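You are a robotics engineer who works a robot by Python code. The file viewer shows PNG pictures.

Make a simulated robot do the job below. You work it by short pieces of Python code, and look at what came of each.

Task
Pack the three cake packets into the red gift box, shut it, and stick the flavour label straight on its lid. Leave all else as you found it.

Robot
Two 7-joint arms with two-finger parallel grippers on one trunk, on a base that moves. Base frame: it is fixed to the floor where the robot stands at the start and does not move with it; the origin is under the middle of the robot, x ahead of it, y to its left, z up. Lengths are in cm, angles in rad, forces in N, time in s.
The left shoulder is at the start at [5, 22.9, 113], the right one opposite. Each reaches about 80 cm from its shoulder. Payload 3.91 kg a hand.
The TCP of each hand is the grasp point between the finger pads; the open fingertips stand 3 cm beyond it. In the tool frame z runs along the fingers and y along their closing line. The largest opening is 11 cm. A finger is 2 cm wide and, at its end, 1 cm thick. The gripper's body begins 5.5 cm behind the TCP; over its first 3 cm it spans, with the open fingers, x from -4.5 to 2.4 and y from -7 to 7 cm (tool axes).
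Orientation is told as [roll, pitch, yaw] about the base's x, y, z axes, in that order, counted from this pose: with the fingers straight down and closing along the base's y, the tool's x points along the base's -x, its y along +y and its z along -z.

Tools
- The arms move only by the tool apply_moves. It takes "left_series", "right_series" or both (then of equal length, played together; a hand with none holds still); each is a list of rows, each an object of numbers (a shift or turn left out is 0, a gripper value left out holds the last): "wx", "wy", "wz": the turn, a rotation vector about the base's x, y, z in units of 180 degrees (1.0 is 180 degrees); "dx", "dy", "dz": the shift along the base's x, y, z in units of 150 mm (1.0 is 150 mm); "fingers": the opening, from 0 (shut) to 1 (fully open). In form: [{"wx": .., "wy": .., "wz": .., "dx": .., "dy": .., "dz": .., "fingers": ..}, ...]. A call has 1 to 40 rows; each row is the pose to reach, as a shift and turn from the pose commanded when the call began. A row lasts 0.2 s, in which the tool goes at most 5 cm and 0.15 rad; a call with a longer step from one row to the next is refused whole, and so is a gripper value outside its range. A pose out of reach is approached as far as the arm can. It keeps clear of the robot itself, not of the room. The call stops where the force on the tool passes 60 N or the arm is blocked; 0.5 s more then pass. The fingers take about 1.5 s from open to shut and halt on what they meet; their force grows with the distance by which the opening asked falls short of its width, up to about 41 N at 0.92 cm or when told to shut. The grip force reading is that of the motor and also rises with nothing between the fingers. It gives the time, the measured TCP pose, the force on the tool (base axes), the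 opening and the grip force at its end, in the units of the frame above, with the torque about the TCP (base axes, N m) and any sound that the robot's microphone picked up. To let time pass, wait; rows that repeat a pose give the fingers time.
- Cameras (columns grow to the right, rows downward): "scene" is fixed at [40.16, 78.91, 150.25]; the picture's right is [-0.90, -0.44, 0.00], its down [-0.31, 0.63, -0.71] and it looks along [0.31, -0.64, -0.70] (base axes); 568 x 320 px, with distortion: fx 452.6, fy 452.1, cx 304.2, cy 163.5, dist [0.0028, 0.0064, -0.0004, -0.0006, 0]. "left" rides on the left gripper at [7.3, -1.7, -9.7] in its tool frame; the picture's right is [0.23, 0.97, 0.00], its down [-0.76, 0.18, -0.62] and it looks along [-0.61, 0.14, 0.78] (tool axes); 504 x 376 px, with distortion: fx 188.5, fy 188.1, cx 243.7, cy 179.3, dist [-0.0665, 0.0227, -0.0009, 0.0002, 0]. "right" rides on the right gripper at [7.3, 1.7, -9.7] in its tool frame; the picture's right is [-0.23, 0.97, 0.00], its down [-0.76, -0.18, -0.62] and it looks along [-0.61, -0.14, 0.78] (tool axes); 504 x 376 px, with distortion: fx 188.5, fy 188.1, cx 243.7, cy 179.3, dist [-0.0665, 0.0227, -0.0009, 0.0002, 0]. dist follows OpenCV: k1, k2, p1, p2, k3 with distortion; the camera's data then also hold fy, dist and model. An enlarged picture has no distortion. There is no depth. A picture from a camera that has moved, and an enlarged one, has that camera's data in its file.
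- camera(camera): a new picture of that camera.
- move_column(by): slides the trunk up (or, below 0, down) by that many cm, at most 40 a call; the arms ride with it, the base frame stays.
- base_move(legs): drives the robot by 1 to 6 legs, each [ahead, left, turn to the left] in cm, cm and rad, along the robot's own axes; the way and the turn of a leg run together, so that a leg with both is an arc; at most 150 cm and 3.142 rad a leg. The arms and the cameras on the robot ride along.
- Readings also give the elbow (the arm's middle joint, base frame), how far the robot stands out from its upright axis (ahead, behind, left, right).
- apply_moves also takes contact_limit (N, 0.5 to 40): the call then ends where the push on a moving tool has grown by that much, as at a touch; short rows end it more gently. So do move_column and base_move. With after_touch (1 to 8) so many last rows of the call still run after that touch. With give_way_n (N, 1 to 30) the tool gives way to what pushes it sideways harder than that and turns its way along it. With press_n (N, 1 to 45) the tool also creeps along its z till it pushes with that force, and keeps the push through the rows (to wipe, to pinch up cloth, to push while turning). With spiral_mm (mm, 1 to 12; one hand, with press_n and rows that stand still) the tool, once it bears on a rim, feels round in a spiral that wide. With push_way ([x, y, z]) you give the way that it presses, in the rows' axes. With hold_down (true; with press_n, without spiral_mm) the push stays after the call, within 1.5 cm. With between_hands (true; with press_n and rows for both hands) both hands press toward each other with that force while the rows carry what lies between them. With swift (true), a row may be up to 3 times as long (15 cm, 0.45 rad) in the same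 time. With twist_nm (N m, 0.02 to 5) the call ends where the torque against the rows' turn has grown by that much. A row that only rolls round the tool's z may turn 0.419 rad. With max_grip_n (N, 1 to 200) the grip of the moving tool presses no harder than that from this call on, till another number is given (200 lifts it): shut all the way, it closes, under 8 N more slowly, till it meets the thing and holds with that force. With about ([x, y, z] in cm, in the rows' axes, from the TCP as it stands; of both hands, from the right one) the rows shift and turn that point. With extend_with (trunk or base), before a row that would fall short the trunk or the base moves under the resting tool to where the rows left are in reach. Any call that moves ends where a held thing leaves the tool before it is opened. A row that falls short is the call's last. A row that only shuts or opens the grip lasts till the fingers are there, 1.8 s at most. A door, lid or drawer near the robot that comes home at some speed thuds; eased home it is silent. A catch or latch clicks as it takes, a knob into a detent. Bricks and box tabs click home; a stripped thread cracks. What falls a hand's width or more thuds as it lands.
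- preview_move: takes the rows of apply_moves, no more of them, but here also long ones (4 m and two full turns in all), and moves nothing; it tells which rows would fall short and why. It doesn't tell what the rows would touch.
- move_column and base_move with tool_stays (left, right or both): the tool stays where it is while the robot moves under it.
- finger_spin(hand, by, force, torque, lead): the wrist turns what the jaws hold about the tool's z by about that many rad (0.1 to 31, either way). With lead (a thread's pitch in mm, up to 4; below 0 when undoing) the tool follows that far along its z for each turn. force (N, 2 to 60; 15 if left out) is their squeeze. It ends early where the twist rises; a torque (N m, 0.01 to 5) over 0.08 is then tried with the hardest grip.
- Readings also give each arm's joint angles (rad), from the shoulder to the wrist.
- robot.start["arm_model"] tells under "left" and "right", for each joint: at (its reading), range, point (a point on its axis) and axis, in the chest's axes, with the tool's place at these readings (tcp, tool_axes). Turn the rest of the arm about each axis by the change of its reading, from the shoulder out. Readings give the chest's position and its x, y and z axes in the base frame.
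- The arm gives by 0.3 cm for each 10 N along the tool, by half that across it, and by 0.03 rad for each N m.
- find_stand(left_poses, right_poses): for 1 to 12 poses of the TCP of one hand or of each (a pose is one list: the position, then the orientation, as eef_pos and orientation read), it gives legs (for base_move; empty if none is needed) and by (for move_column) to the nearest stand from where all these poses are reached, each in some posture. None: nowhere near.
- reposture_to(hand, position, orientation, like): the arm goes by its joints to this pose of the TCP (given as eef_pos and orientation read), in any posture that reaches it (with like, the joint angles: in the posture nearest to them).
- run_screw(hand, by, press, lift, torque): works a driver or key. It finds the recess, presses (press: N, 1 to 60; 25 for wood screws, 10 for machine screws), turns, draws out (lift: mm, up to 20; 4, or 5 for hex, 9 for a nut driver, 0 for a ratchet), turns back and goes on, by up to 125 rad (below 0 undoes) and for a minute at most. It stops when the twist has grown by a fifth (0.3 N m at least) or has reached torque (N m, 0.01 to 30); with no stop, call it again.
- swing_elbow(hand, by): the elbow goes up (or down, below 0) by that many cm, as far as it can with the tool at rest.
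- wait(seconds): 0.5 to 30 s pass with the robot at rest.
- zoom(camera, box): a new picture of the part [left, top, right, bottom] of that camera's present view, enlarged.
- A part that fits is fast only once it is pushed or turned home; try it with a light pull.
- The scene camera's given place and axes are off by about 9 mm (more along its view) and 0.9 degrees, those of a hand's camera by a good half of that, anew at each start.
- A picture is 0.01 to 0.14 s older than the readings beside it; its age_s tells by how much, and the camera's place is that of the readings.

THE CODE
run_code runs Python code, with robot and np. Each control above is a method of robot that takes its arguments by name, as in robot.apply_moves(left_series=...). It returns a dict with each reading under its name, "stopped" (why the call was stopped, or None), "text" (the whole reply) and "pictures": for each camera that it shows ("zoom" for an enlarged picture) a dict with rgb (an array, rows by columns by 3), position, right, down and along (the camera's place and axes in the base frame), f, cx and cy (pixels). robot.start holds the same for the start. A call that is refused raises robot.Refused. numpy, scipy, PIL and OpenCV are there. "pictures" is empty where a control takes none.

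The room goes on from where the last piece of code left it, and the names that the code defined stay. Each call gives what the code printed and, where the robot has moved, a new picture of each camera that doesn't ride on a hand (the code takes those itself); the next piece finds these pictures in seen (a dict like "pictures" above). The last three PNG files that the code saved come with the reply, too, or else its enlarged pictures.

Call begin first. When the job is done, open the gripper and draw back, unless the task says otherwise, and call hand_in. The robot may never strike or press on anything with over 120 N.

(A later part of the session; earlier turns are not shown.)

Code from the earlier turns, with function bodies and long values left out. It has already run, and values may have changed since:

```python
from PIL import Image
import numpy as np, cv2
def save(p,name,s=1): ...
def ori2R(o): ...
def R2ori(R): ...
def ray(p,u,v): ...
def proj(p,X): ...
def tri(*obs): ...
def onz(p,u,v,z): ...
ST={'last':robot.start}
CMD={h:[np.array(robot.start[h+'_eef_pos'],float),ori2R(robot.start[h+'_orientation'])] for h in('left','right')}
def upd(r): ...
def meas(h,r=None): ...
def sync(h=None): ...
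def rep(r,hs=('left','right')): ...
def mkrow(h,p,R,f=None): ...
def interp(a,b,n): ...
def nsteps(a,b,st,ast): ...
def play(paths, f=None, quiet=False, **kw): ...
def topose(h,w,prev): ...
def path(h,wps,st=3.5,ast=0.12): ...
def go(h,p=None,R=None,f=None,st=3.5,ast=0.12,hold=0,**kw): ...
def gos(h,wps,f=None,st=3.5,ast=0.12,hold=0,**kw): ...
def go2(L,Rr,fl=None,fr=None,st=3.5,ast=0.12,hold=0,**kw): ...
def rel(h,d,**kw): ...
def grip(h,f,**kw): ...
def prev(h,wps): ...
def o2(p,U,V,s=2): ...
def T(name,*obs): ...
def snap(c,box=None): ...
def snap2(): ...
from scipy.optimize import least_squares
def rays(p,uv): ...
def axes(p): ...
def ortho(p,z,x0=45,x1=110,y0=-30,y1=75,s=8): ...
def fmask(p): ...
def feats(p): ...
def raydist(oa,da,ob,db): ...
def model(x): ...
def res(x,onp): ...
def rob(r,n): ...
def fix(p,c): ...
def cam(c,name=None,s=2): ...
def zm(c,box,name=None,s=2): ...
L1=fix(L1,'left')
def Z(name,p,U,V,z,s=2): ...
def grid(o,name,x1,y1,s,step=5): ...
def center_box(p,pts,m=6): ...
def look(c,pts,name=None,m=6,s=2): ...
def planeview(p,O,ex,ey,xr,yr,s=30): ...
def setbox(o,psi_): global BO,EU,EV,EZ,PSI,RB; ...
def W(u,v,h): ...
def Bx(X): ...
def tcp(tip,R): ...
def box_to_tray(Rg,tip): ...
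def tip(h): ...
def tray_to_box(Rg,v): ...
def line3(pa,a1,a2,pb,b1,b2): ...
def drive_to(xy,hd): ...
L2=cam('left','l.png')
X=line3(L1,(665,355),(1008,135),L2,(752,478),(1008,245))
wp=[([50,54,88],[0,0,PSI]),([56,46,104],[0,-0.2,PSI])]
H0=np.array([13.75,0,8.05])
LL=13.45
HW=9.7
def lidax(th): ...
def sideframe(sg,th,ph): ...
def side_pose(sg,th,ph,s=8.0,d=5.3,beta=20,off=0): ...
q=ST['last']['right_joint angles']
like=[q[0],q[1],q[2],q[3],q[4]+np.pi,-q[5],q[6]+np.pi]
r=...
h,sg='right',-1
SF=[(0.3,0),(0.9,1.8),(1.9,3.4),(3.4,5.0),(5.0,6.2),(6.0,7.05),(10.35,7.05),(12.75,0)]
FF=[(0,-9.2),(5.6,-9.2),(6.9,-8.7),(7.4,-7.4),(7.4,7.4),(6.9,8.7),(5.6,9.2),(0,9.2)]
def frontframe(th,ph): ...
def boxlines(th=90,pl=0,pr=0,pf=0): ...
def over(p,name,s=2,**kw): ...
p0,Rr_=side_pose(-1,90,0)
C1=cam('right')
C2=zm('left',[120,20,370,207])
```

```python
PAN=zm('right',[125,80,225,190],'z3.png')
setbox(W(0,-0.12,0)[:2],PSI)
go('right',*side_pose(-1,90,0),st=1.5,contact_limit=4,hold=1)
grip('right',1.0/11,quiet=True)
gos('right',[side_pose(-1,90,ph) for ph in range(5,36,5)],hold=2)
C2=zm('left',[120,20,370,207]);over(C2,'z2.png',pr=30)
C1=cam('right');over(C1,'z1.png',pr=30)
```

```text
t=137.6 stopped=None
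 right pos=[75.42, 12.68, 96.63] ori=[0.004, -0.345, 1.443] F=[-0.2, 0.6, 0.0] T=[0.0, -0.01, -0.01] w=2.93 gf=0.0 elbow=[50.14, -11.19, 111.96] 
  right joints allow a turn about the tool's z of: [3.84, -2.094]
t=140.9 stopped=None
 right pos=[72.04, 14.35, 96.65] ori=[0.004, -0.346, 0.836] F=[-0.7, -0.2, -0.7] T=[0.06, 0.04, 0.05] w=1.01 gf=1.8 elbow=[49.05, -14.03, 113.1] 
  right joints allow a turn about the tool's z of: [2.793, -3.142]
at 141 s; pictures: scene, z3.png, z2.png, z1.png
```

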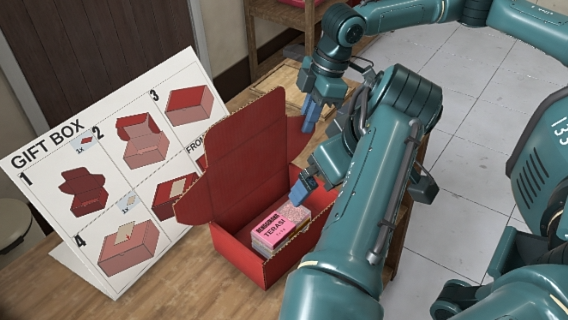

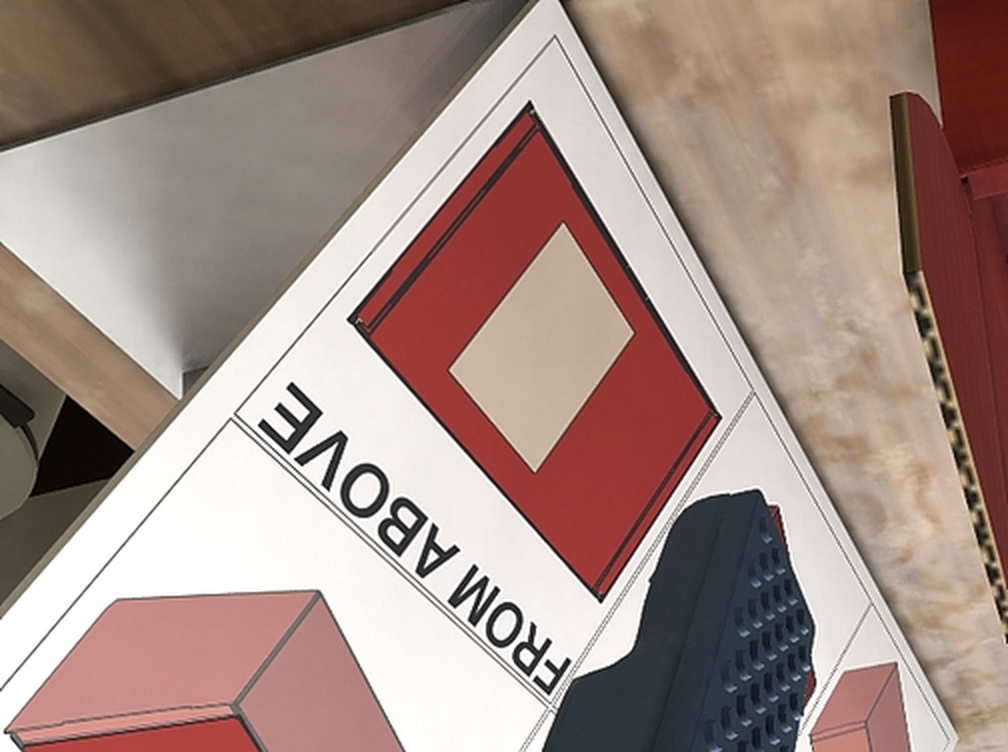

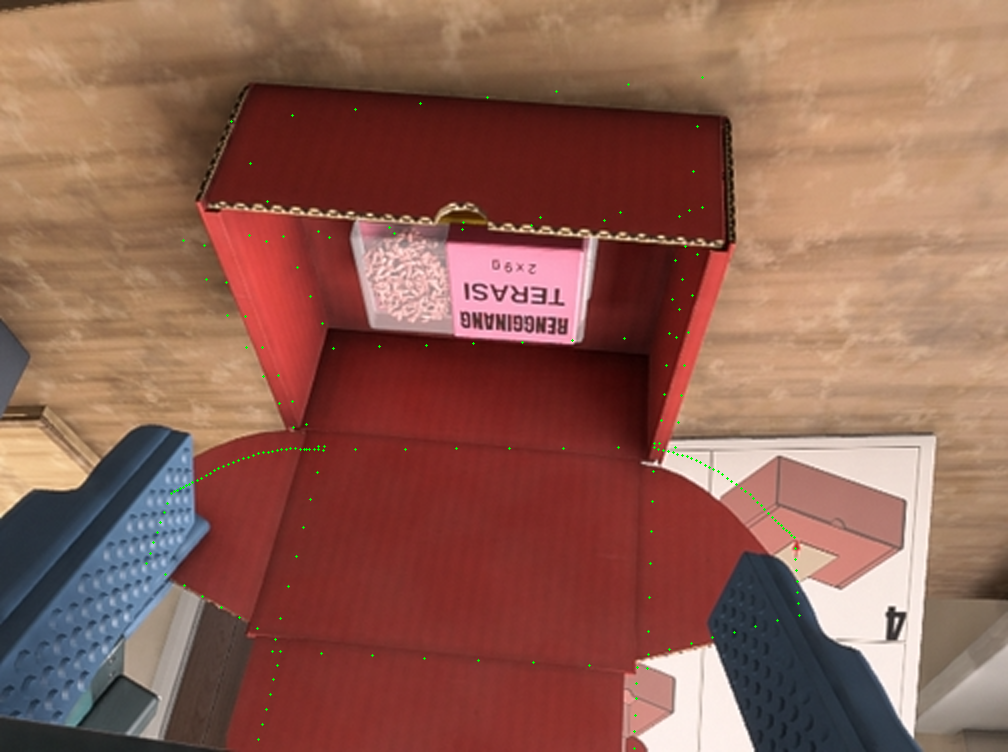

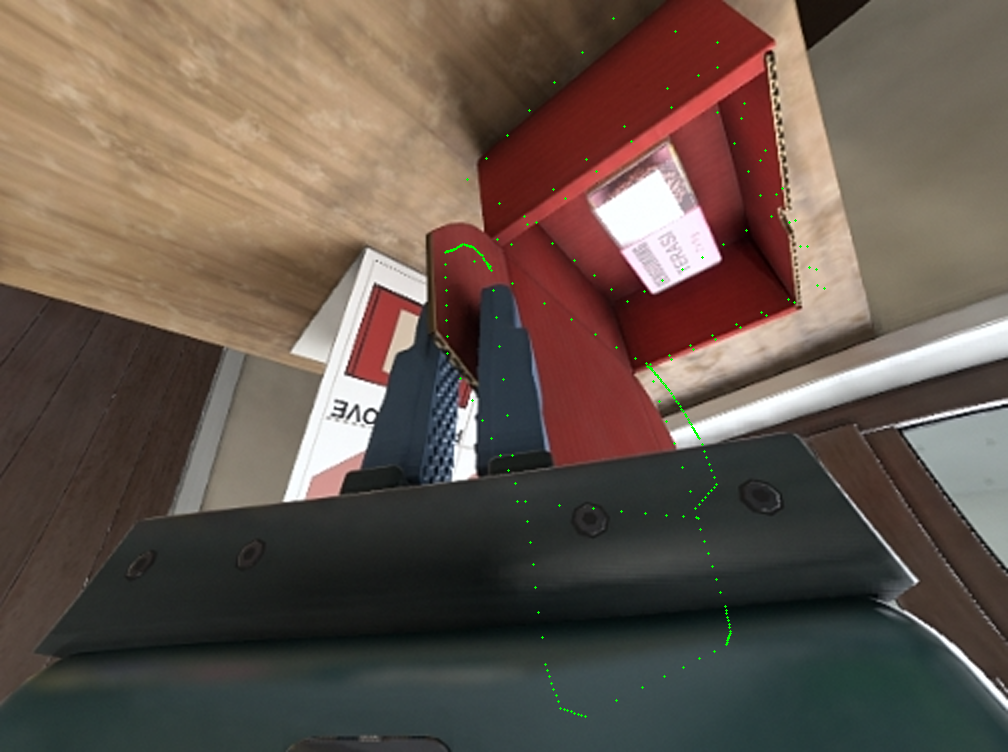

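```python
def keypt(n,th,pl,pr,pf):
    a,nn=lidax(th);sg=1 if 'L' in n else -1;v=np.array([0,sg,0.]);k=n.replace('L','').replace('R','')
    if k=='Fb':return 10.85*v
    if k=='Ft':return 10.85*v+[0,0,8.2]
    if k=='Bt':return 10.85*v+[13.75,0,8.2]
    if k=='Bb':return 10.85*v+[13.9,0,0]
    if k=='lid':return H0+LL*a+HW*v
    o,a,d,m=sideframe(sg,th,pl if sg>0 else pr)
    if k=='tt':return o+10.35*a+7.05*d
    if k=='tb':return o+6.1*a+7.05*d
    o,d,m=frontframe(th,pf)
    if k=='ff':return o+6.85*d+8.65*v
    raise KeyError(n)
STATE=dict(th=90.,pl=0.,pr=0.,pf=0.)
def fitbox(obs,apply=True,pose=True):
    x0=np.array([BO[0],BO[1],PSI,STATE['th'],STATE['pl'],STATE['pr'],STATE['pf']])
    def f(x):
        c,s=np.cos(x[2]),np.sin(x[2]);Rb=np.array([[c,-s,0],[s,c,0],[0,0,1]]);r=[]
        for p,n,U,V in obs:
            X=np.array([x[0],x[1],78])+Rb@keypt(n,*x[3:]);o,d=ray(*o2(p,U,V));r+=list(np.cross(X-o,d))
        return np.r_[r,(x-x0)*(np.array([.01,.01,.05,.001,.001,.001,.001]) if pose else np.array([5,5,50,.001,.001,.001,.001]))]
    s=least_squares(f,x0);x=s.x
    print('pose',x[:2],round(x[2],3),'th,pl,pr,pf',x[3:],'res',np.linalg.norm(s.fun[:-7].reshape(-1,3),axis=1))
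    if apply:
        setbox(x[:2],x[2]);STATE.update(zip(('th','pl','pr','pf'),x[3:]))
    return x
BO0,PSI0=BO.copy(),PSI
fitbox([(C2,'FRb',246,84),(C2,'FLb',730,117),(C2,'FRt',197,205),(C2,'FLt',737,246),(C2,'lidR',248,634),(C2,'lidL',636,673),(C1,'FRt',776,47),(C1,'FLt',801,306),(C1,'BRb',478,160),(C1,'ttR',435,337),(C1,'tbR',427,235)])
grip('right',4.5/11)
C2=zm('left',[120,20,370,207]);over(C2,'z2.png',**STATE)
C1=cam('right');over(C1,'z1.png',**STATE)
```

```text
pose [64.09 31.88] -0.268 th,pl,pr,pf [87.42  0.    9.3   0.  ] res [0.15 0.02 0.13 0.11 0.07 0.04 0.23 0.14 0.09 0.15 0.04]
t=141.9 stopped=None
 right pos=[72.04, 14.36, 96.65] ori=[0.002, -0.346, 0.836] F=[0.2, -0.3, 0.0] T=[0.02, 0.0, 0.04] w=4.52 gf=0.0 elbow=[49.05, -14.03, 113.1] 
  right joints allow a turn about the tool's z of: [2.793, -3.142]
at 142 s; pictures: scene, z2.png, z1.png
```

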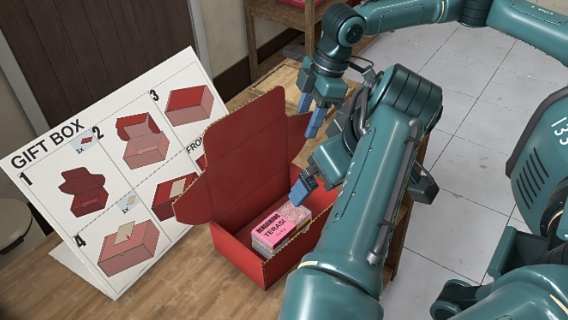

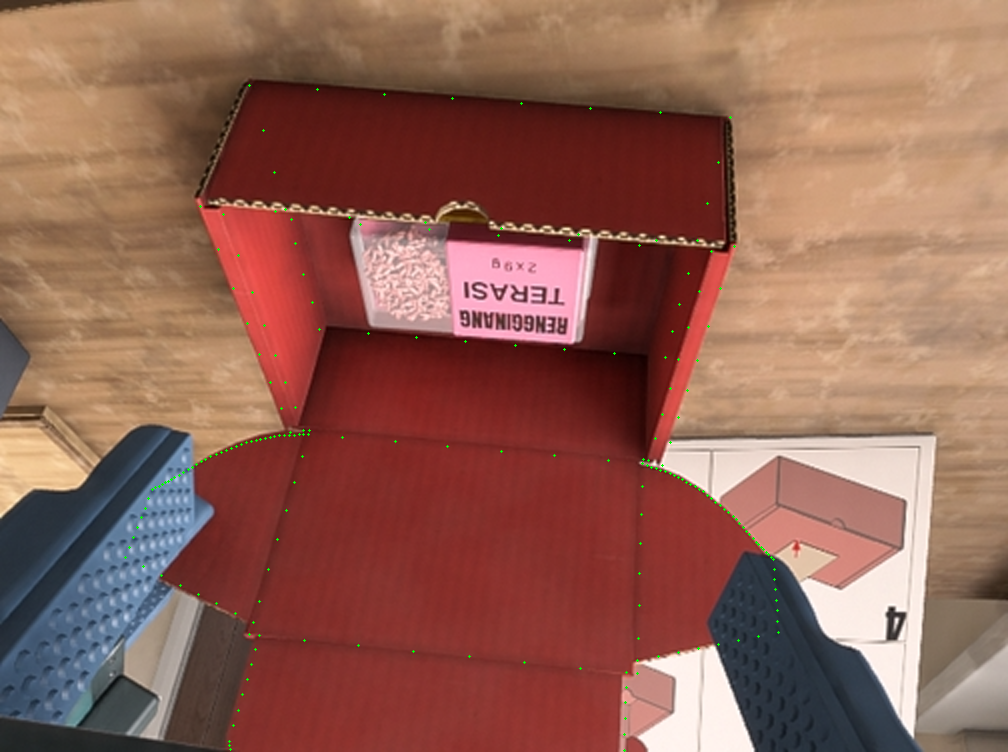

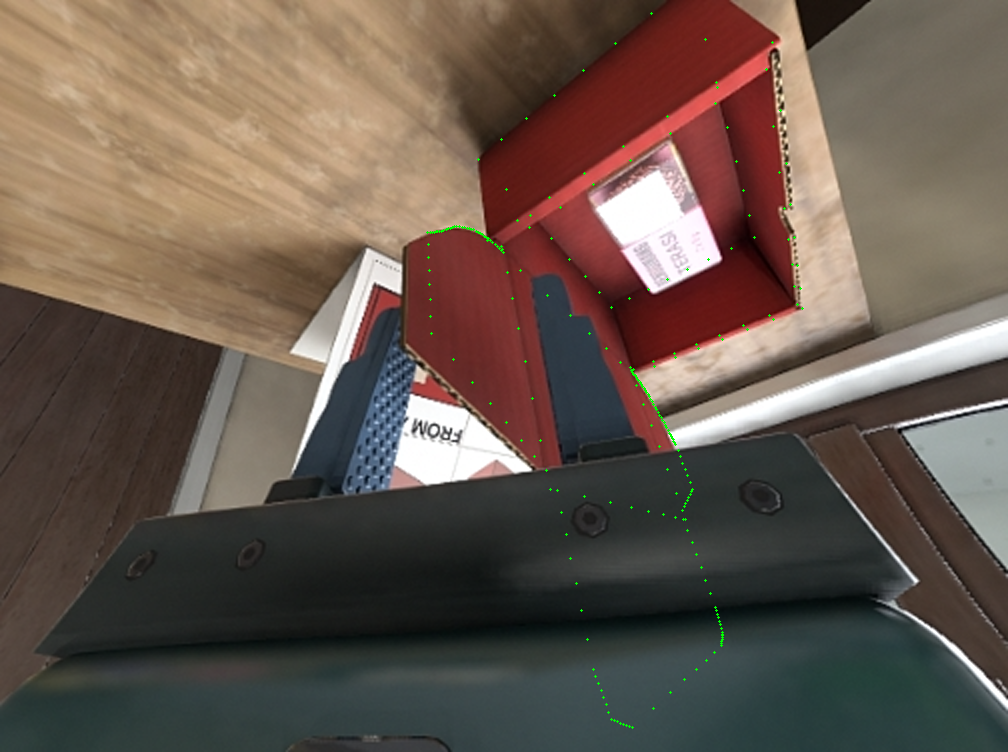

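```python
p,R=CMD['right'];go('right',p-10*R[:,2],st=2,quiet=True)
go('right',W(-4,-20,30),[0,-0.5,PSI+0.55],hold=1,quiet=True)
STATE.update(th=90,pr=0)
C1=zm('right',[120,20,370,207]);over(C1,'z1.png',**STATE)
C2=zm('left',[120,20,370,207]);over(C2,'z2.png',**STATE)
def side_pose(sg,th,ph,s=7.5,d=4.3,beta=45,off=0):
    o,a,dd,m=sideframe(sg,th,ph);b=np.radians(beta)
    z=-np.cos(b)*a-np.sin(b)*dd;x=np.cos(b)*dd-np.sin(b)*a;y=np.cross(z,x)
    R=RB@np.stack([x,y,z],1);return tcp(W(*(o+s*a+d*dd+off*m)),R),R
def front_pose(th,ph,d=4.6,v=-6.8,gam=40,flip=1):
    o,dd,m=frontframe(th,ph);g=np.radians(gam);ev=np.array([0,1.,0])
    z=np.cos(g)*ev-np.sin(g)*dd;x=flip*(np.cos(g)*dd+np.sin(g)*ev);y=np.cross(z,x)
    R=RB@np.stack([x,y,z],1);return tcp(W(*(o+d*dd+v*ev)),R),R
def back(P,k): return (P[0]-k*P[1][:,2],P[1])
for flip in(1,-1):
    P=front_pose(90,0,flip=flip);print(P[0],R2ori(P[1]))
    prev('right',[back(P,8),P]+[front_pose(90,ph,flip=flip) for ph in(30,60,90,120)])
P=side_pose(1,90,0);prev('left',[back(P,8),P]+[side_pose(1,90,ph) for ph in(30,60,94)]+[side_pose(1,th,94) for th in(75,60,43)])
```

```text
[ 74.94  19.46 106.03] [ 0.    0.87 -1.84]
every row is in reach
[ 74.94  19.46 106.03] [-0.   -0.87  1.3 ]
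every row is in reach
left hand would fall short: row 1 (row 1: the arm is stretched; short by 0.5 cm and 0.017 rad; another posture of the arm reaches the last pose; with extend_with the robot looks for a place from which the rows are in reach)
at 145 s; pictures: scene, z1.png, z2.png
```

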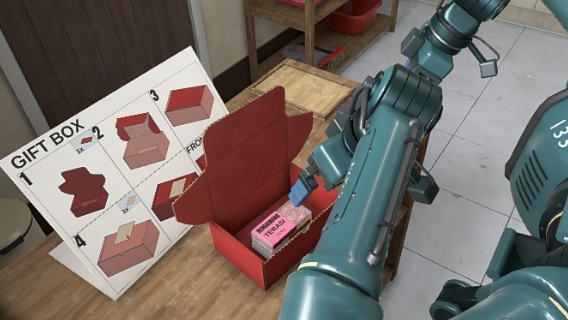

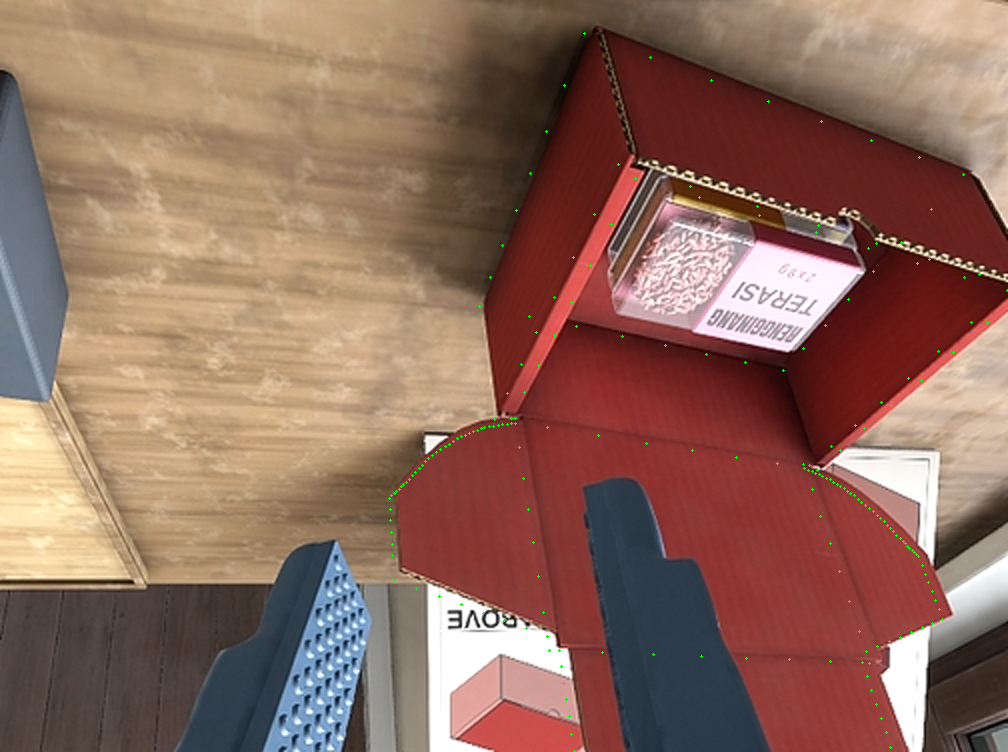

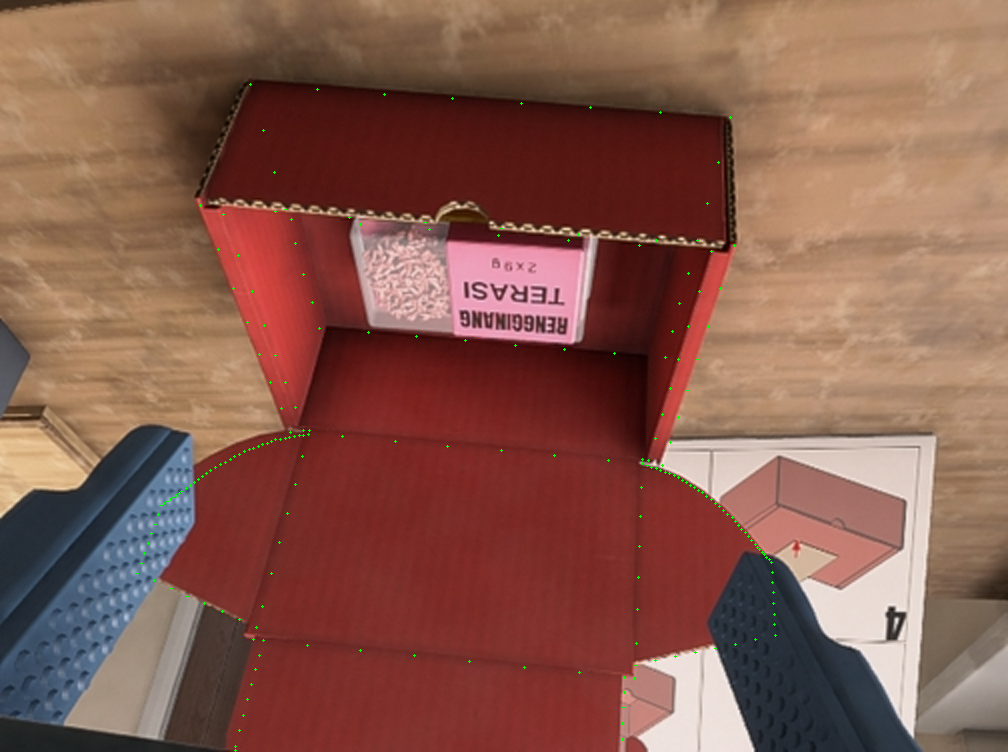

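```python
oL=[(C2,'FRb',248,80),(C2,'FLb',731,117),(C2,'FRt',197,202),(C2,'FLt',737,246),(C2,'lidR',246,636),(C2,'lidL',634,676),(C2,'ttR',160,579),(C2,'BLt',661,461)]
oR=[(C1,'FRb',597,26),(C1,'FLb',972,172),(C1,'FRt',627,160),(C1,'BRb',484,307),(C1,'lidR',558,645),(C1,'lidL',888,666),(C1,'ttR',400,571),(C1,'ttL',952,615),(C1,'BLt',828,465)]
fitbox(oL,False);fitbox(oR,False);fitbox(oL+oR)
r=upd(robot.base_move(legs=[[3,0,0]]));sync();print(r['robot x, y, heading'])
def prev2(Ls,Rs):
    print(robot.preview_move(left_series=[mkrow('left',*P) for P in Ls],right_series=[mkrow('right',*P) for P in Rs])['text'])
sv=(BO.copy(),PSI);setbox(BO0,PSI0)
seq=[(90,0),(90,30),(90,60),(90,94),(75,94),(60,94),(43,94)]
prev2([back(side_pose(1,90,0),6)]+[side_pose(1,*q) for q in seq]+[back(side_pose(1,43,94),6)],[back(side_pose(-1,90,0),6)]+[side_pose(-1,*q) for q in seq]+[back(side_pose(-1,43,94),6)])
setbox(*sv)
```

```text
pose [63.98 31.95] -0.275 th,pl,pr,pf [ 88.87   0.   -15.84   0.  ] res [0.05 0.05 0.12 0.09 0.15 0.05 0.57 0.09]
pose [63.92 32.24] -0.265 th,pl,pr,pf [88.73 -0.9   1.62  0.  ] res [0.18 0.11 0.06 0.2  0.09 0.48 0.21 0.06 0.13]
pose [63.94 32.12] -0.268 th,pl,pr,pf [88.15 -0.25 -8.31  0.  ] res [0.18 0.26 0.24 0.21 0.34 0.35 0.68 0.32 0.28 0.15 0.05 0.2  0.04 0.54 0.67 0.   0.29]
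[22.37, 23.21, -0.124]
every row is in reach
at 146 s; pictures: scene
```

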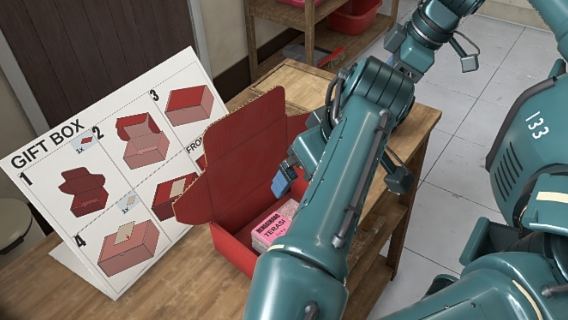

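```python
STATE.update(th=89,pl=0,pr=0,pf=0)
PL=side_pose(1,89,0);PR=front_pose(89,0,flip=-1)
prev('left',[(W(2,20,30),[0,-0.4,PSI-0.9]),back(PL,8),back(PL,5.5)])
gos('left',[(W(2,20,30),[0,-0.4,PSI-0.9]),back(PL,8),back(PL,5.5)],f=3/11,hold=2)
gos('right',[(W(5,-22,34),[0,-0.7,PSI+1.2]),back(PR,8),back(PR,5.5)],f=3/11,hold=2)
C2=cam('left');over(C2,'z2.png',**STATE)
C1=cam('right');over(C1,'z1.png',**STATE)
```

```text
every row is in reach
t=149.6 stopped=None
 left pos=[82.37, 47.8, 99.36] ori=[0.021, -0.785, -1.855] F=[-0.1, 0.0, -0.6] T=[0.0, 0.0, 0.0] w=3.02 gf=0.0 elbow=[55.61, 62.87, 110.9] 
  left joints allow a turn about the tool's z of: [1.396, -4.712]
t=152.5 stopped=None
 right pos=[73.28, 15.61, 109.43] ori=[-0.023, -0.871, 1.316] F=[-0.9, -0.3, -0.2] T=[0.0, -0.02, -0.01] w=2.93 gf=0.0 elbow=[49.06, -18.54, 112.64] 
  right joints allow a turn about the tool's z of: [4.014, -2.443]
at 153 s; pictures: scene, z2.png, z1.png
```

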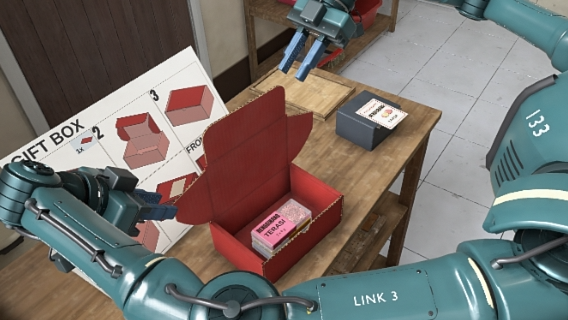

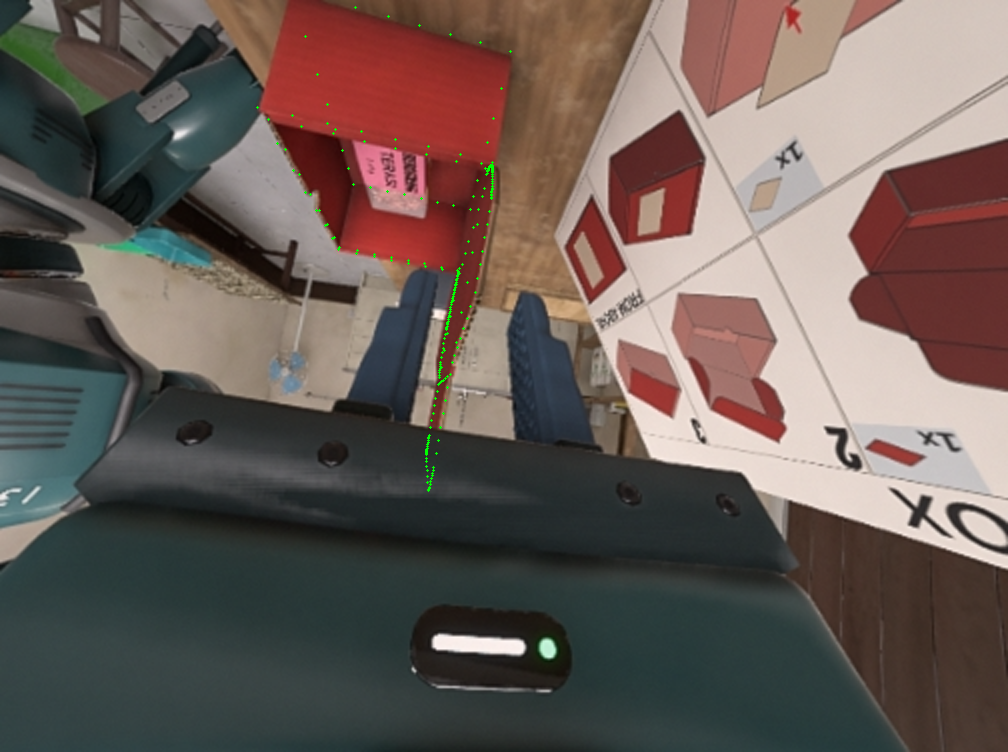

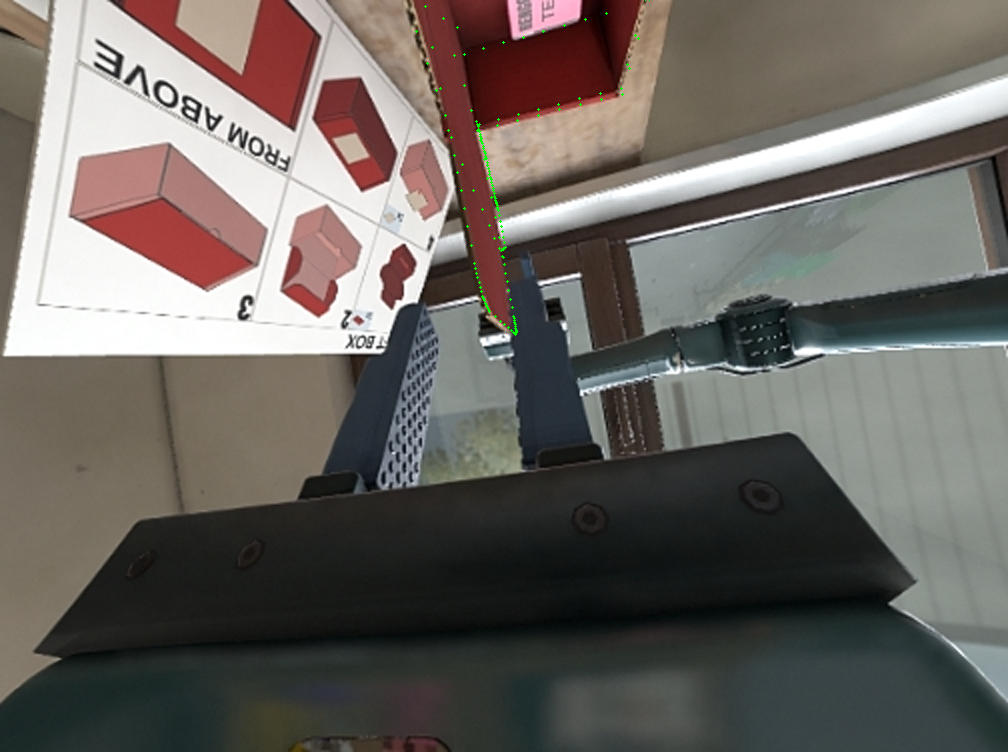

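```python
def ft(t=0.8):
    r=upd(robot.wait(seconds=t));return {h:(np.array(r[h+'_ft_force']),np.array(r[h+'_torque'])) for h in('left','right')}
go2(PL,PR,st=1.2,hold=2,contact_limit=4)
FT0=ft(1.5);print(FT0)
play({'left':[tuple(CMD['left'])],'right':[tuple(CMD['right'])]},{'left':0,'right':0},max_grip_n=30)
F=ft(1.5);print({h:(F[h][0]@RB,F[h][1]@RB) for h in F})
print(ST['last']['text'])
over(zm('scene',[140,70,370,295]),'z1.png',**STATE)
```

```text
t=155.5 stopped=None
 left pos=[81.38, 44.1, 95.57] ori=[0.023, -0.784, -1.852] F=[0.5, 0.0, -0.3] T=[0.01, 0.04, 0.01] w=3.02 gf=0.1 elbow=[55.34, 63.34, 108.42]
 right pos=[74.33, 19.79, 106.11] ori=[-0.022, -0.869, 1.318] F=[0.1, 0.0, -0.1] T=[0.02, 0.01, 0.03] w=2.93 gf=0.0 elbow=[50.99, -15.86, 111.52] 
  left joints allow a turn about the tool's z of: [1.396, -4.712] | right joints allow a turn about the tool's z of: [4.014, -2.443]
{'left': (array([0.6, 0.7, 0.7]), array([0.01, 0.01, 0.02])), 'right': (array([-0.2, -0.7,  0.1]), array([ 0.01, -0.01,  0.  ]))}
t=158.7 stopped=None
 left pos=[81.38, 44.09, 95.59] ori=[0.023, -0.784, -1.852] F=[0.8, 1.1, -0.2] T=[-0.05, 0.01, 0.03] w=0.17 gf=25.0 elbow=[55.34, 63.34, 108.42]
 right pos=[74.33, 19.79, 106.12] ori=[-0.021, -0.869, 1.314] F=[0.1, -0.1, 0.7] T=[-0.03, 0.03, -0.03] w=0.22 gf=25.2 elbow=[50.99, -15.86, 111.52] 
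  left joints allow a turn about the tool's z of: [1.396, -4.712] | right joints allow a turn about the tool's z of: [4.014, -2.443]
{'left': (array([ 0.54, -0.47, -0.7 ]), array([-0.04, -0.01, -0.01])), 'right': (array([ 0.35, -0.53,  0.8 ]), array([-0.05,  0.02, -0.05]))}
t: 160.2
left_eef_pos: [81.39, 44.09, 95.59]
left_orientation: [0.023, -0.784, -1.852]
left_ft_force: [0.4, -0.6, -0.7]
left_mean force: [0.12, -0.11, 0.01]
left_torque: [-0.04, 0.0, -0.01]
left_grip_width: 0.18
left_finger_force: 25.5
left_joint angles: [1.368, 0.792, -1.297, 0.963, 2.166, -1.571, -1.56]
left_elbow: [55.34, 63.34, 108.42]
right_eef_pos: [74.33, 19.79, 106.12]
right_orientation: [-0.021, -0.869, 1.314]
right_ft_force: [0.2, -0.6, 0.8]
right_mean force: [-0.07, 0.17, 0.23]
right_torque: [-0.04, 0.03, -0.05]
right_grip_width: 0.22
right_finger_force: 25.0
right_joint angles: [1.508, 0.487, -1.306, 1.539, 1.845, -0.997, -0.454]
right_elbow: [50.99, -15.86, 111.52]
trunk travel left (down, up): [-34.8, 15.5]
robot x, y, heading: [22.39, 23.21, -0.124]
stands out: [62.8, 29.5, 50.2, 42.6]
chest position: [22.27, 23.35, 112.79]
chest axes: [[0.9924, -0.1231, 0.0], [0.1231, 0.9924, 0.0], [0.0, 0.0, 1.0]]
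at 160 s; pictures: scene, z1.png
```

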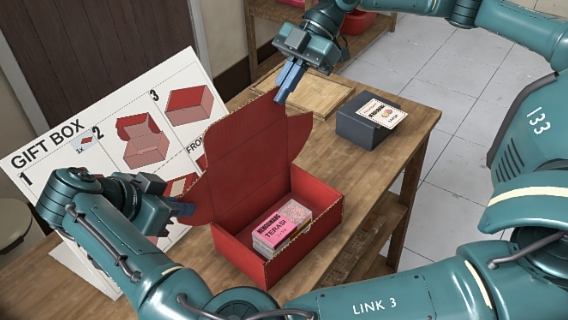

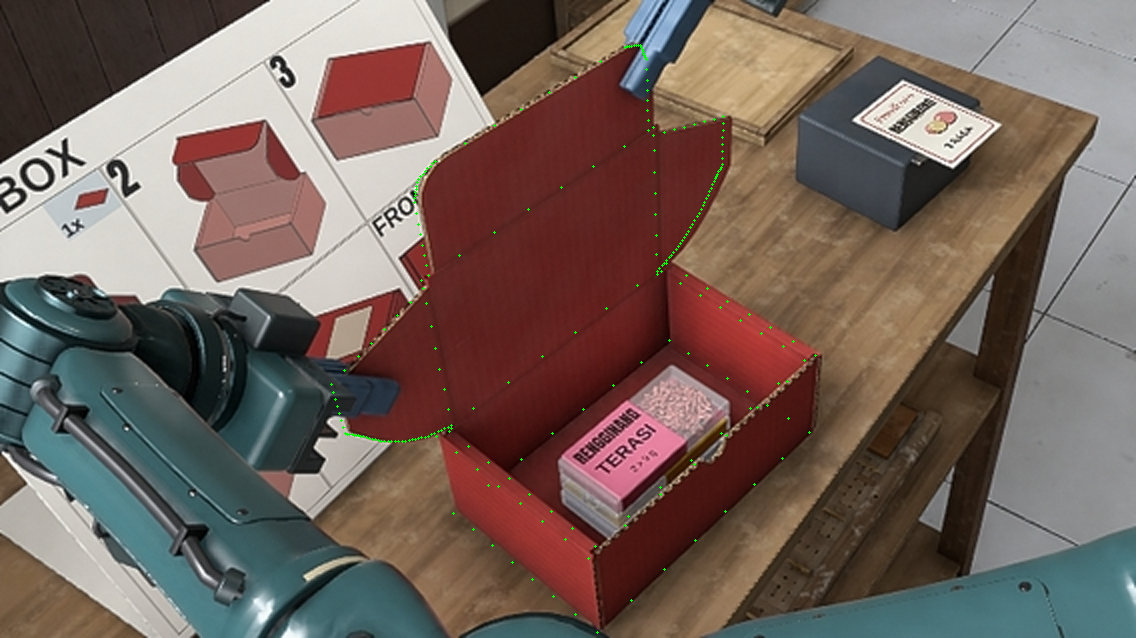

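```python
def ft(t=0.8,n=2):
    out={h:[np.zeros(3),np.zeros(3)] for h in('left','right')}
    for i in range(n):
        r=upd(robot.wait(seconds=t))
        for h in out: out[h][0]+=np.array(r[h+'_mean force'])/n;out[h][1]+=np.array(r[h+'_torque'])/n
    return out
def mom(h,F,o):  # moment about box-frame point o, in box axes
    return (F[h][1]+np.cross((meas(h)[0]-W(*o))/100,F[h][0]))@RB
OFFR=np.zeros(3)
def fstep(ph):
    p,R=front_pose(89,ph,flip=-1);go('right',p+OFFR,R,ast=0.06,quiet=True)
    F=ft(0.6);print(ph,'FR',F['right'][0]@RB,'MR',mom('right',F,frontframe(89,ph)[0]),'FL',F['left'][0]@RB,'w',ST['last']['right_grip_width'],ST['last']['left_grip_width'])
    return F
for ph in(10,20,30,40,50):
    F=fstep(ph)
    if np.linalg.norm(F['right'][0])>8:break
over(zm('scene',[140,70,370,295]),'z1.png',th=89,pf=ph)
```

```text
10 FR [ 0.8  -0.43  2.06] MR [-0.26  0.12 -0.07] FL [-0.81  0.22  0.26] w 0.23 0.18
20 FR [-0.12 -0.22  1.51] MR [-0.04  0.18 -0.08] FL [-0.38  0.85  0.1 ] w 0.23 0.18
30 FR [-0.18  1.2   2.72] MR [-0.25  0.21 -0.09] FL [-0.31 -0.64  0.27] w 0.23 0.18
40 FR [-0.1  -0.33  3.08] MR [-0.35  0.26 -0.08] FL [-0.18  0.46  0.01] w 0.23 0.18
50 FR [0.47 0.56 4.06] MR [-0.41  0.25 -0.04] FL [-0.37 -0.3   0.02] w 0.22 0.18
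at 171 s; pictures: scene, z1.png
```

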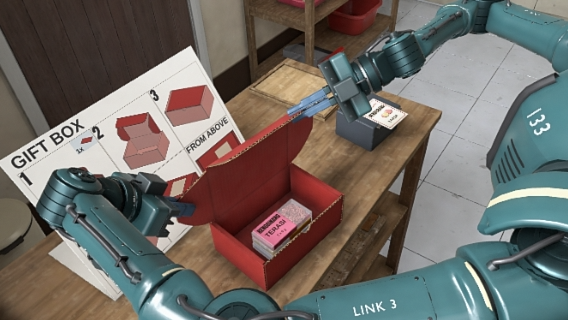

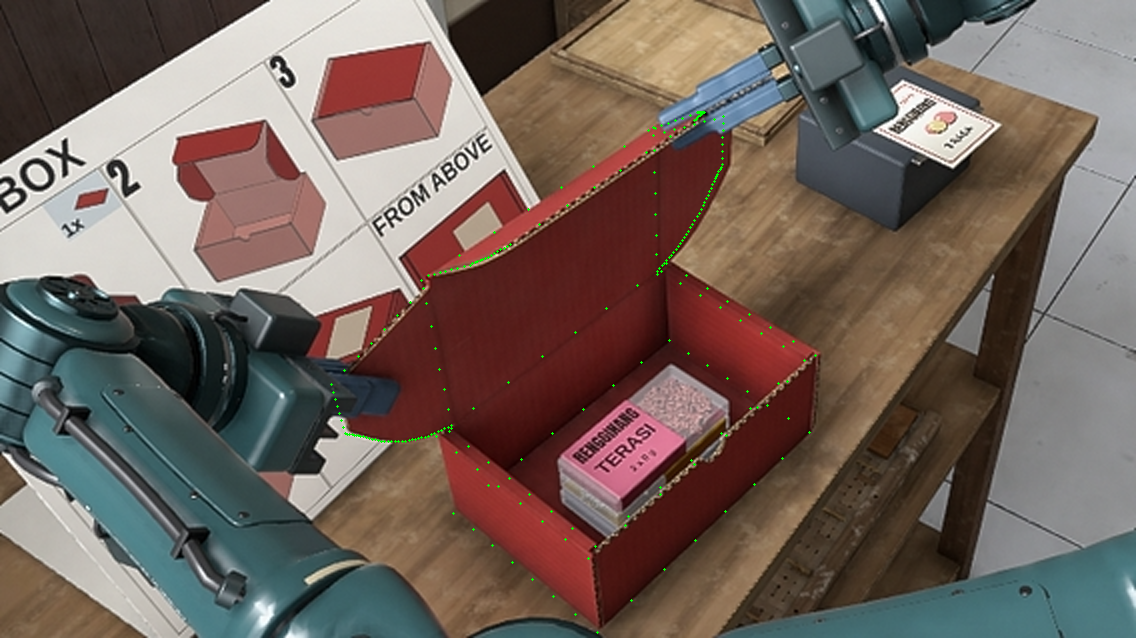

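```python
OFFR=np.array([0,0,0.05])
for ph in(60,70,80,90,100,110):
    F=fstep(ph)
    if F['right'][0][2]>3.5: OFFR=OFFR+[0,0,0.07]
    if np.linalg.norm(F['right'][0])>9:break
print(OFFR)
over(zm('scene',[140,70,370,295]),'z1.png',th=89,pf=ph)
C2=zm('left',[130,0,330,209]);over(C2,'z2.png',th=89,pf=ph)
```

```text
60 FR [0.71 0.5  2.33] MR [-0.22  0.21 -0.04] FL [-0.22  0.41 -0.07] w 0.23 0.18
70 FR [0.79 0.19 4.  ] MR [-0.35  0.21  0.04] FL [-0.28  0.43 -0.12] w 0.22 0.18
80 FR [1.45 0.37 1.48] MR [-0.15  0.18 -0.12] FL [-0.91 -0.29  0.15] w 0.23 0.18
90 FR [ 0.65 -0.15  3.11] MR [-0.27  0.18  0.03] FL [-0.18  0.55  0.13] w 0.22 0.18
100 FR [ 0.33 -0.75  2.7 ] MR [-0.26  0.16  0.07] FL [-0.04  0.84 -0.04] w 0.22 0.18
110 FR [ 0.14 -2.79  3.6 ] MR [-0.41  0.18  0.21] FL [ 0.08  1.48 -0.21] w 0.22 0.18
[0.   0.   0.19]
at 184 s; pictures: scene, z1.png, z2.png
```

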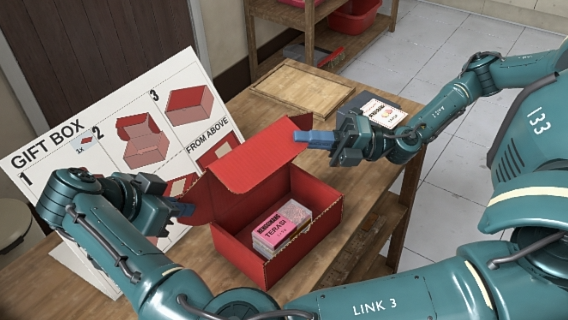

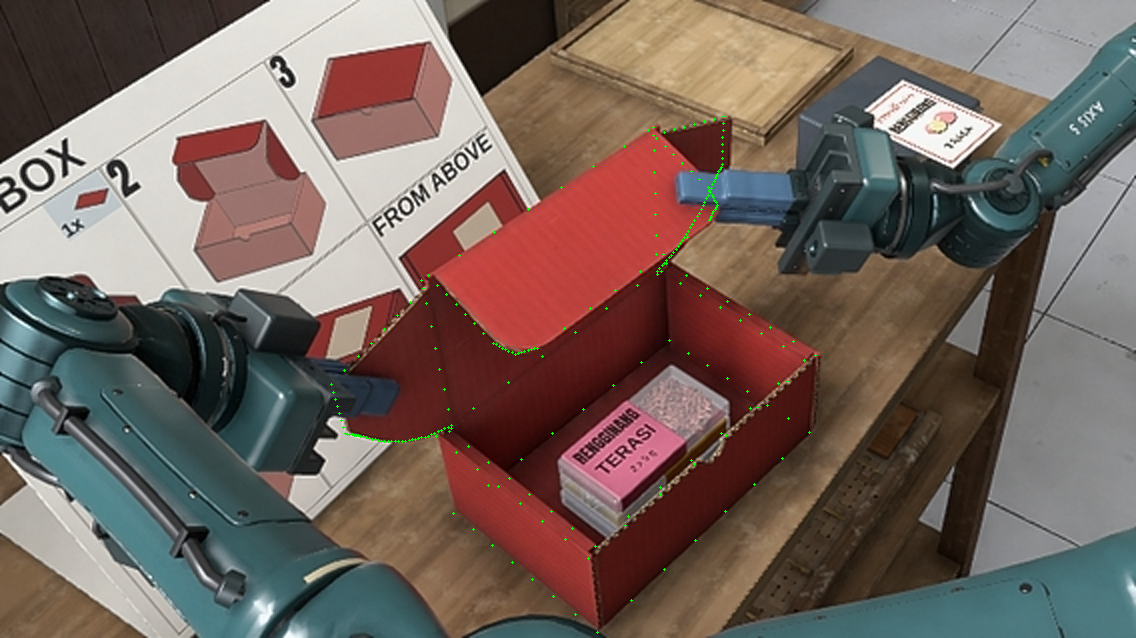

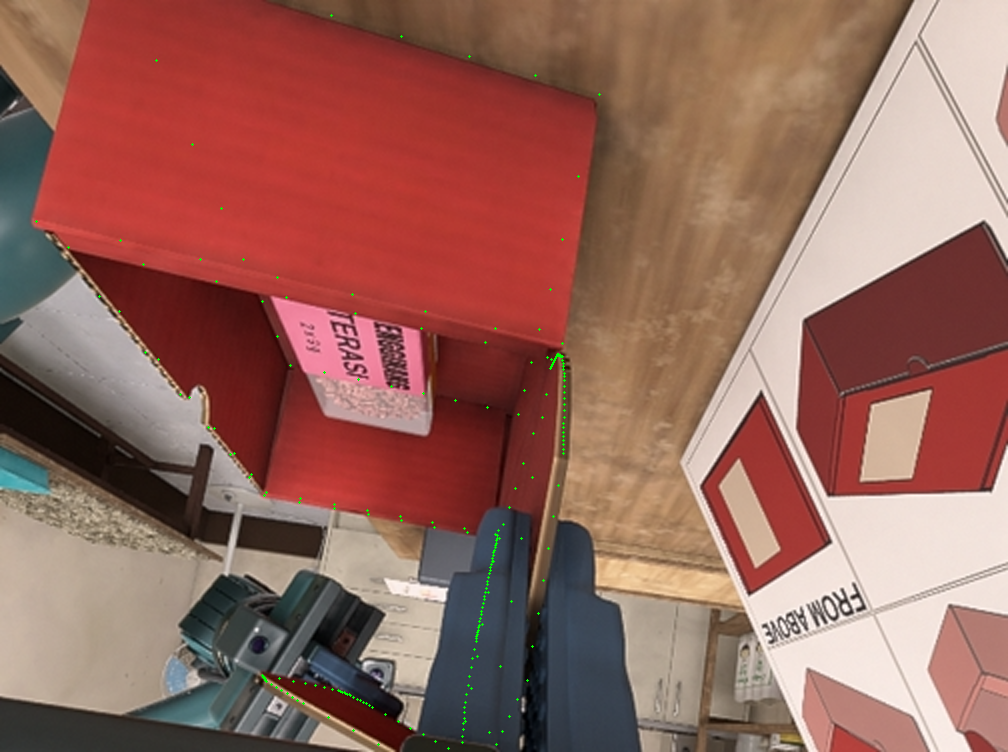

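```python
for ph in(103,96,89,82):
    F=fstep(ph)
    if mom('right',F,frontframe(89,ph)[0])[1]<0.0:break
```

```text
103 FR [ 0.69 -0.61  1.77] MR [-0.15  0.08  0.11] FL [-0.36  0.53 -0.  ] w 0.22 0.18
96 FR [ 0.71 -0.25  0.67] MR [-0.    0.07 -0.15] FL [-0.88  0.46 -0.17] w 0.22 0.18
89 FR [ 0.36 -0.69 -0.18] MR [ 0.03  0.08 -0.04] FL [-0.18  0.27 -0.21] w 0.23 0.18
82 FR [0.14 0.11 0.04] MR [ 0.06  0.02 -0.07] FL [-0.67  0.14 -0.2 ] w 0.23 0.18
at 192 s; pictures: scene
```

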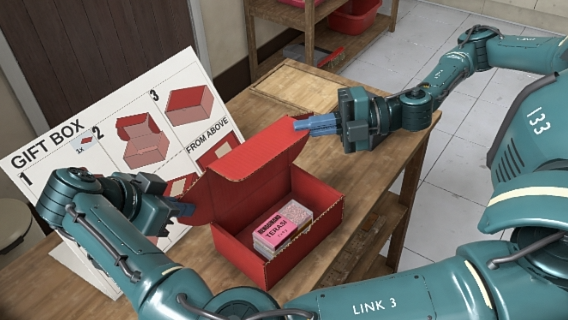

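```python
p,R=front_pose(89,79,flip=-1);go('right',p+OFFR,R,quiet=True)
grip('right',3.5/11,quiet=True);robot.wait(seconds=1)
C1=cam('right');over(C1,'z2.png',th=89,pf=79)
Sz=zm('scene',[170,90,330,220]);over(Sz,'z1.png',th=89,pf=79)
```

```text
at 195 s; pictures: scene, z2.png, z1.png
```

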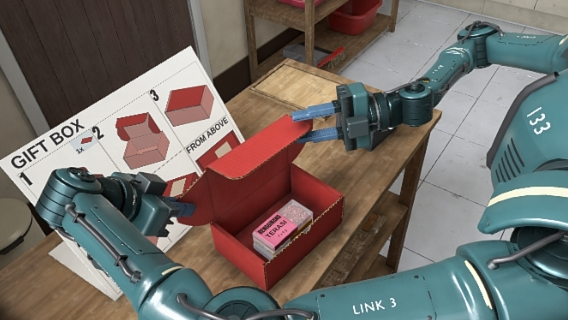

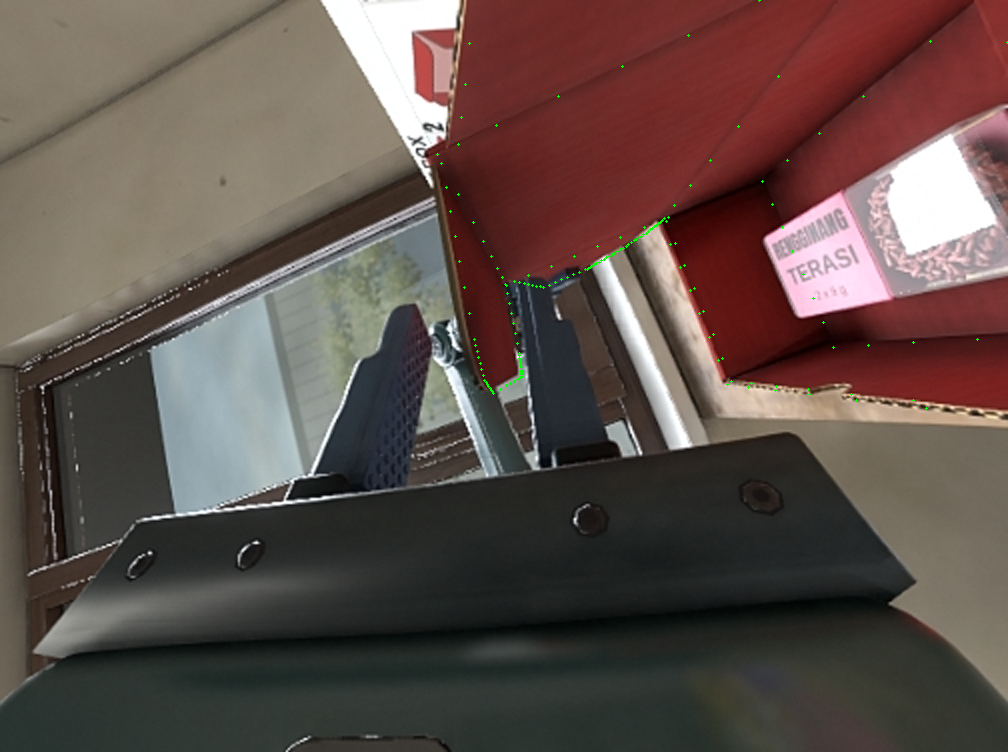

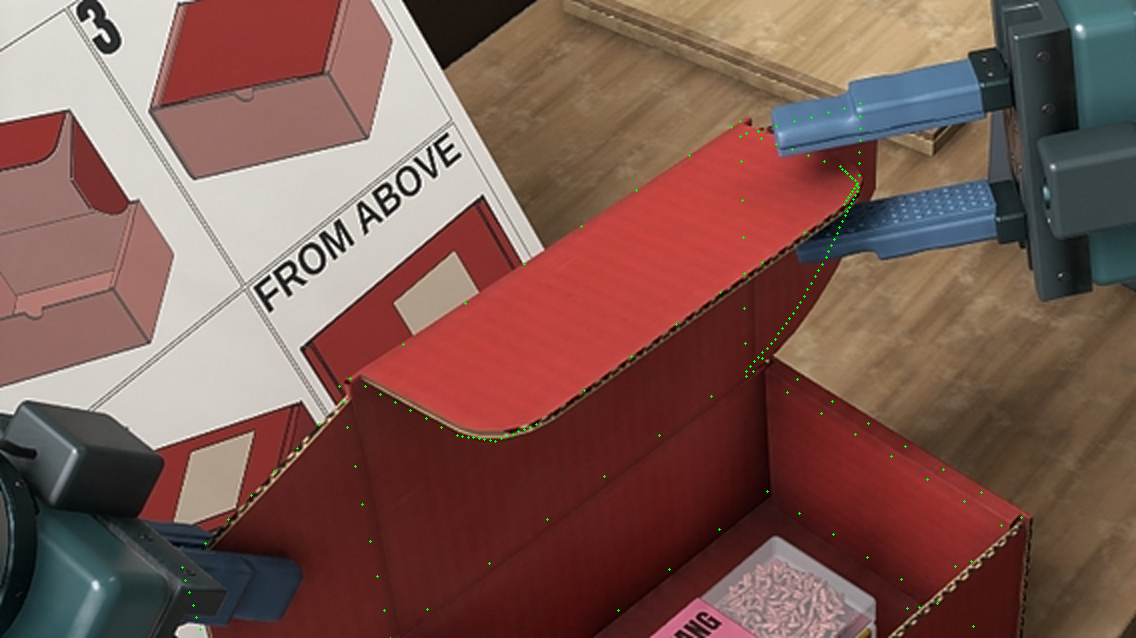

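```python
STATE.update(th=89,pf=77,pr=2)
go('right',*back(CMD['right'],8),st=2,quiet=True)
PR=side_pose(-1,89,2)
wp=[(W(4,-26,27),front_pose(89,40,flip=-1)[1]),back(PR,10),back(PR,5.5)]
prev('right',wp);gos('right',wp,f=3/11,hold=2)
C1=zm('right',[130,0,350,209]);over(C1,'z2.png',**STATE)
```

```text
every row is in reach
t=199.4 stopped=None
 right pos=[71.21, 9.26, 99.54] ori=[-0.023, -0.78, 1.285] F=[-0.1, 0.5, -0.1] T=[0.02, -0.01, -0.03] w=3.03 gf=0.1 elbow=[44.83, -23.89, 113.08] 
  right joints allow a turn about the tool's z of: [4.189, -2.443]
at 199 s; pictures: scene, z2.png
```

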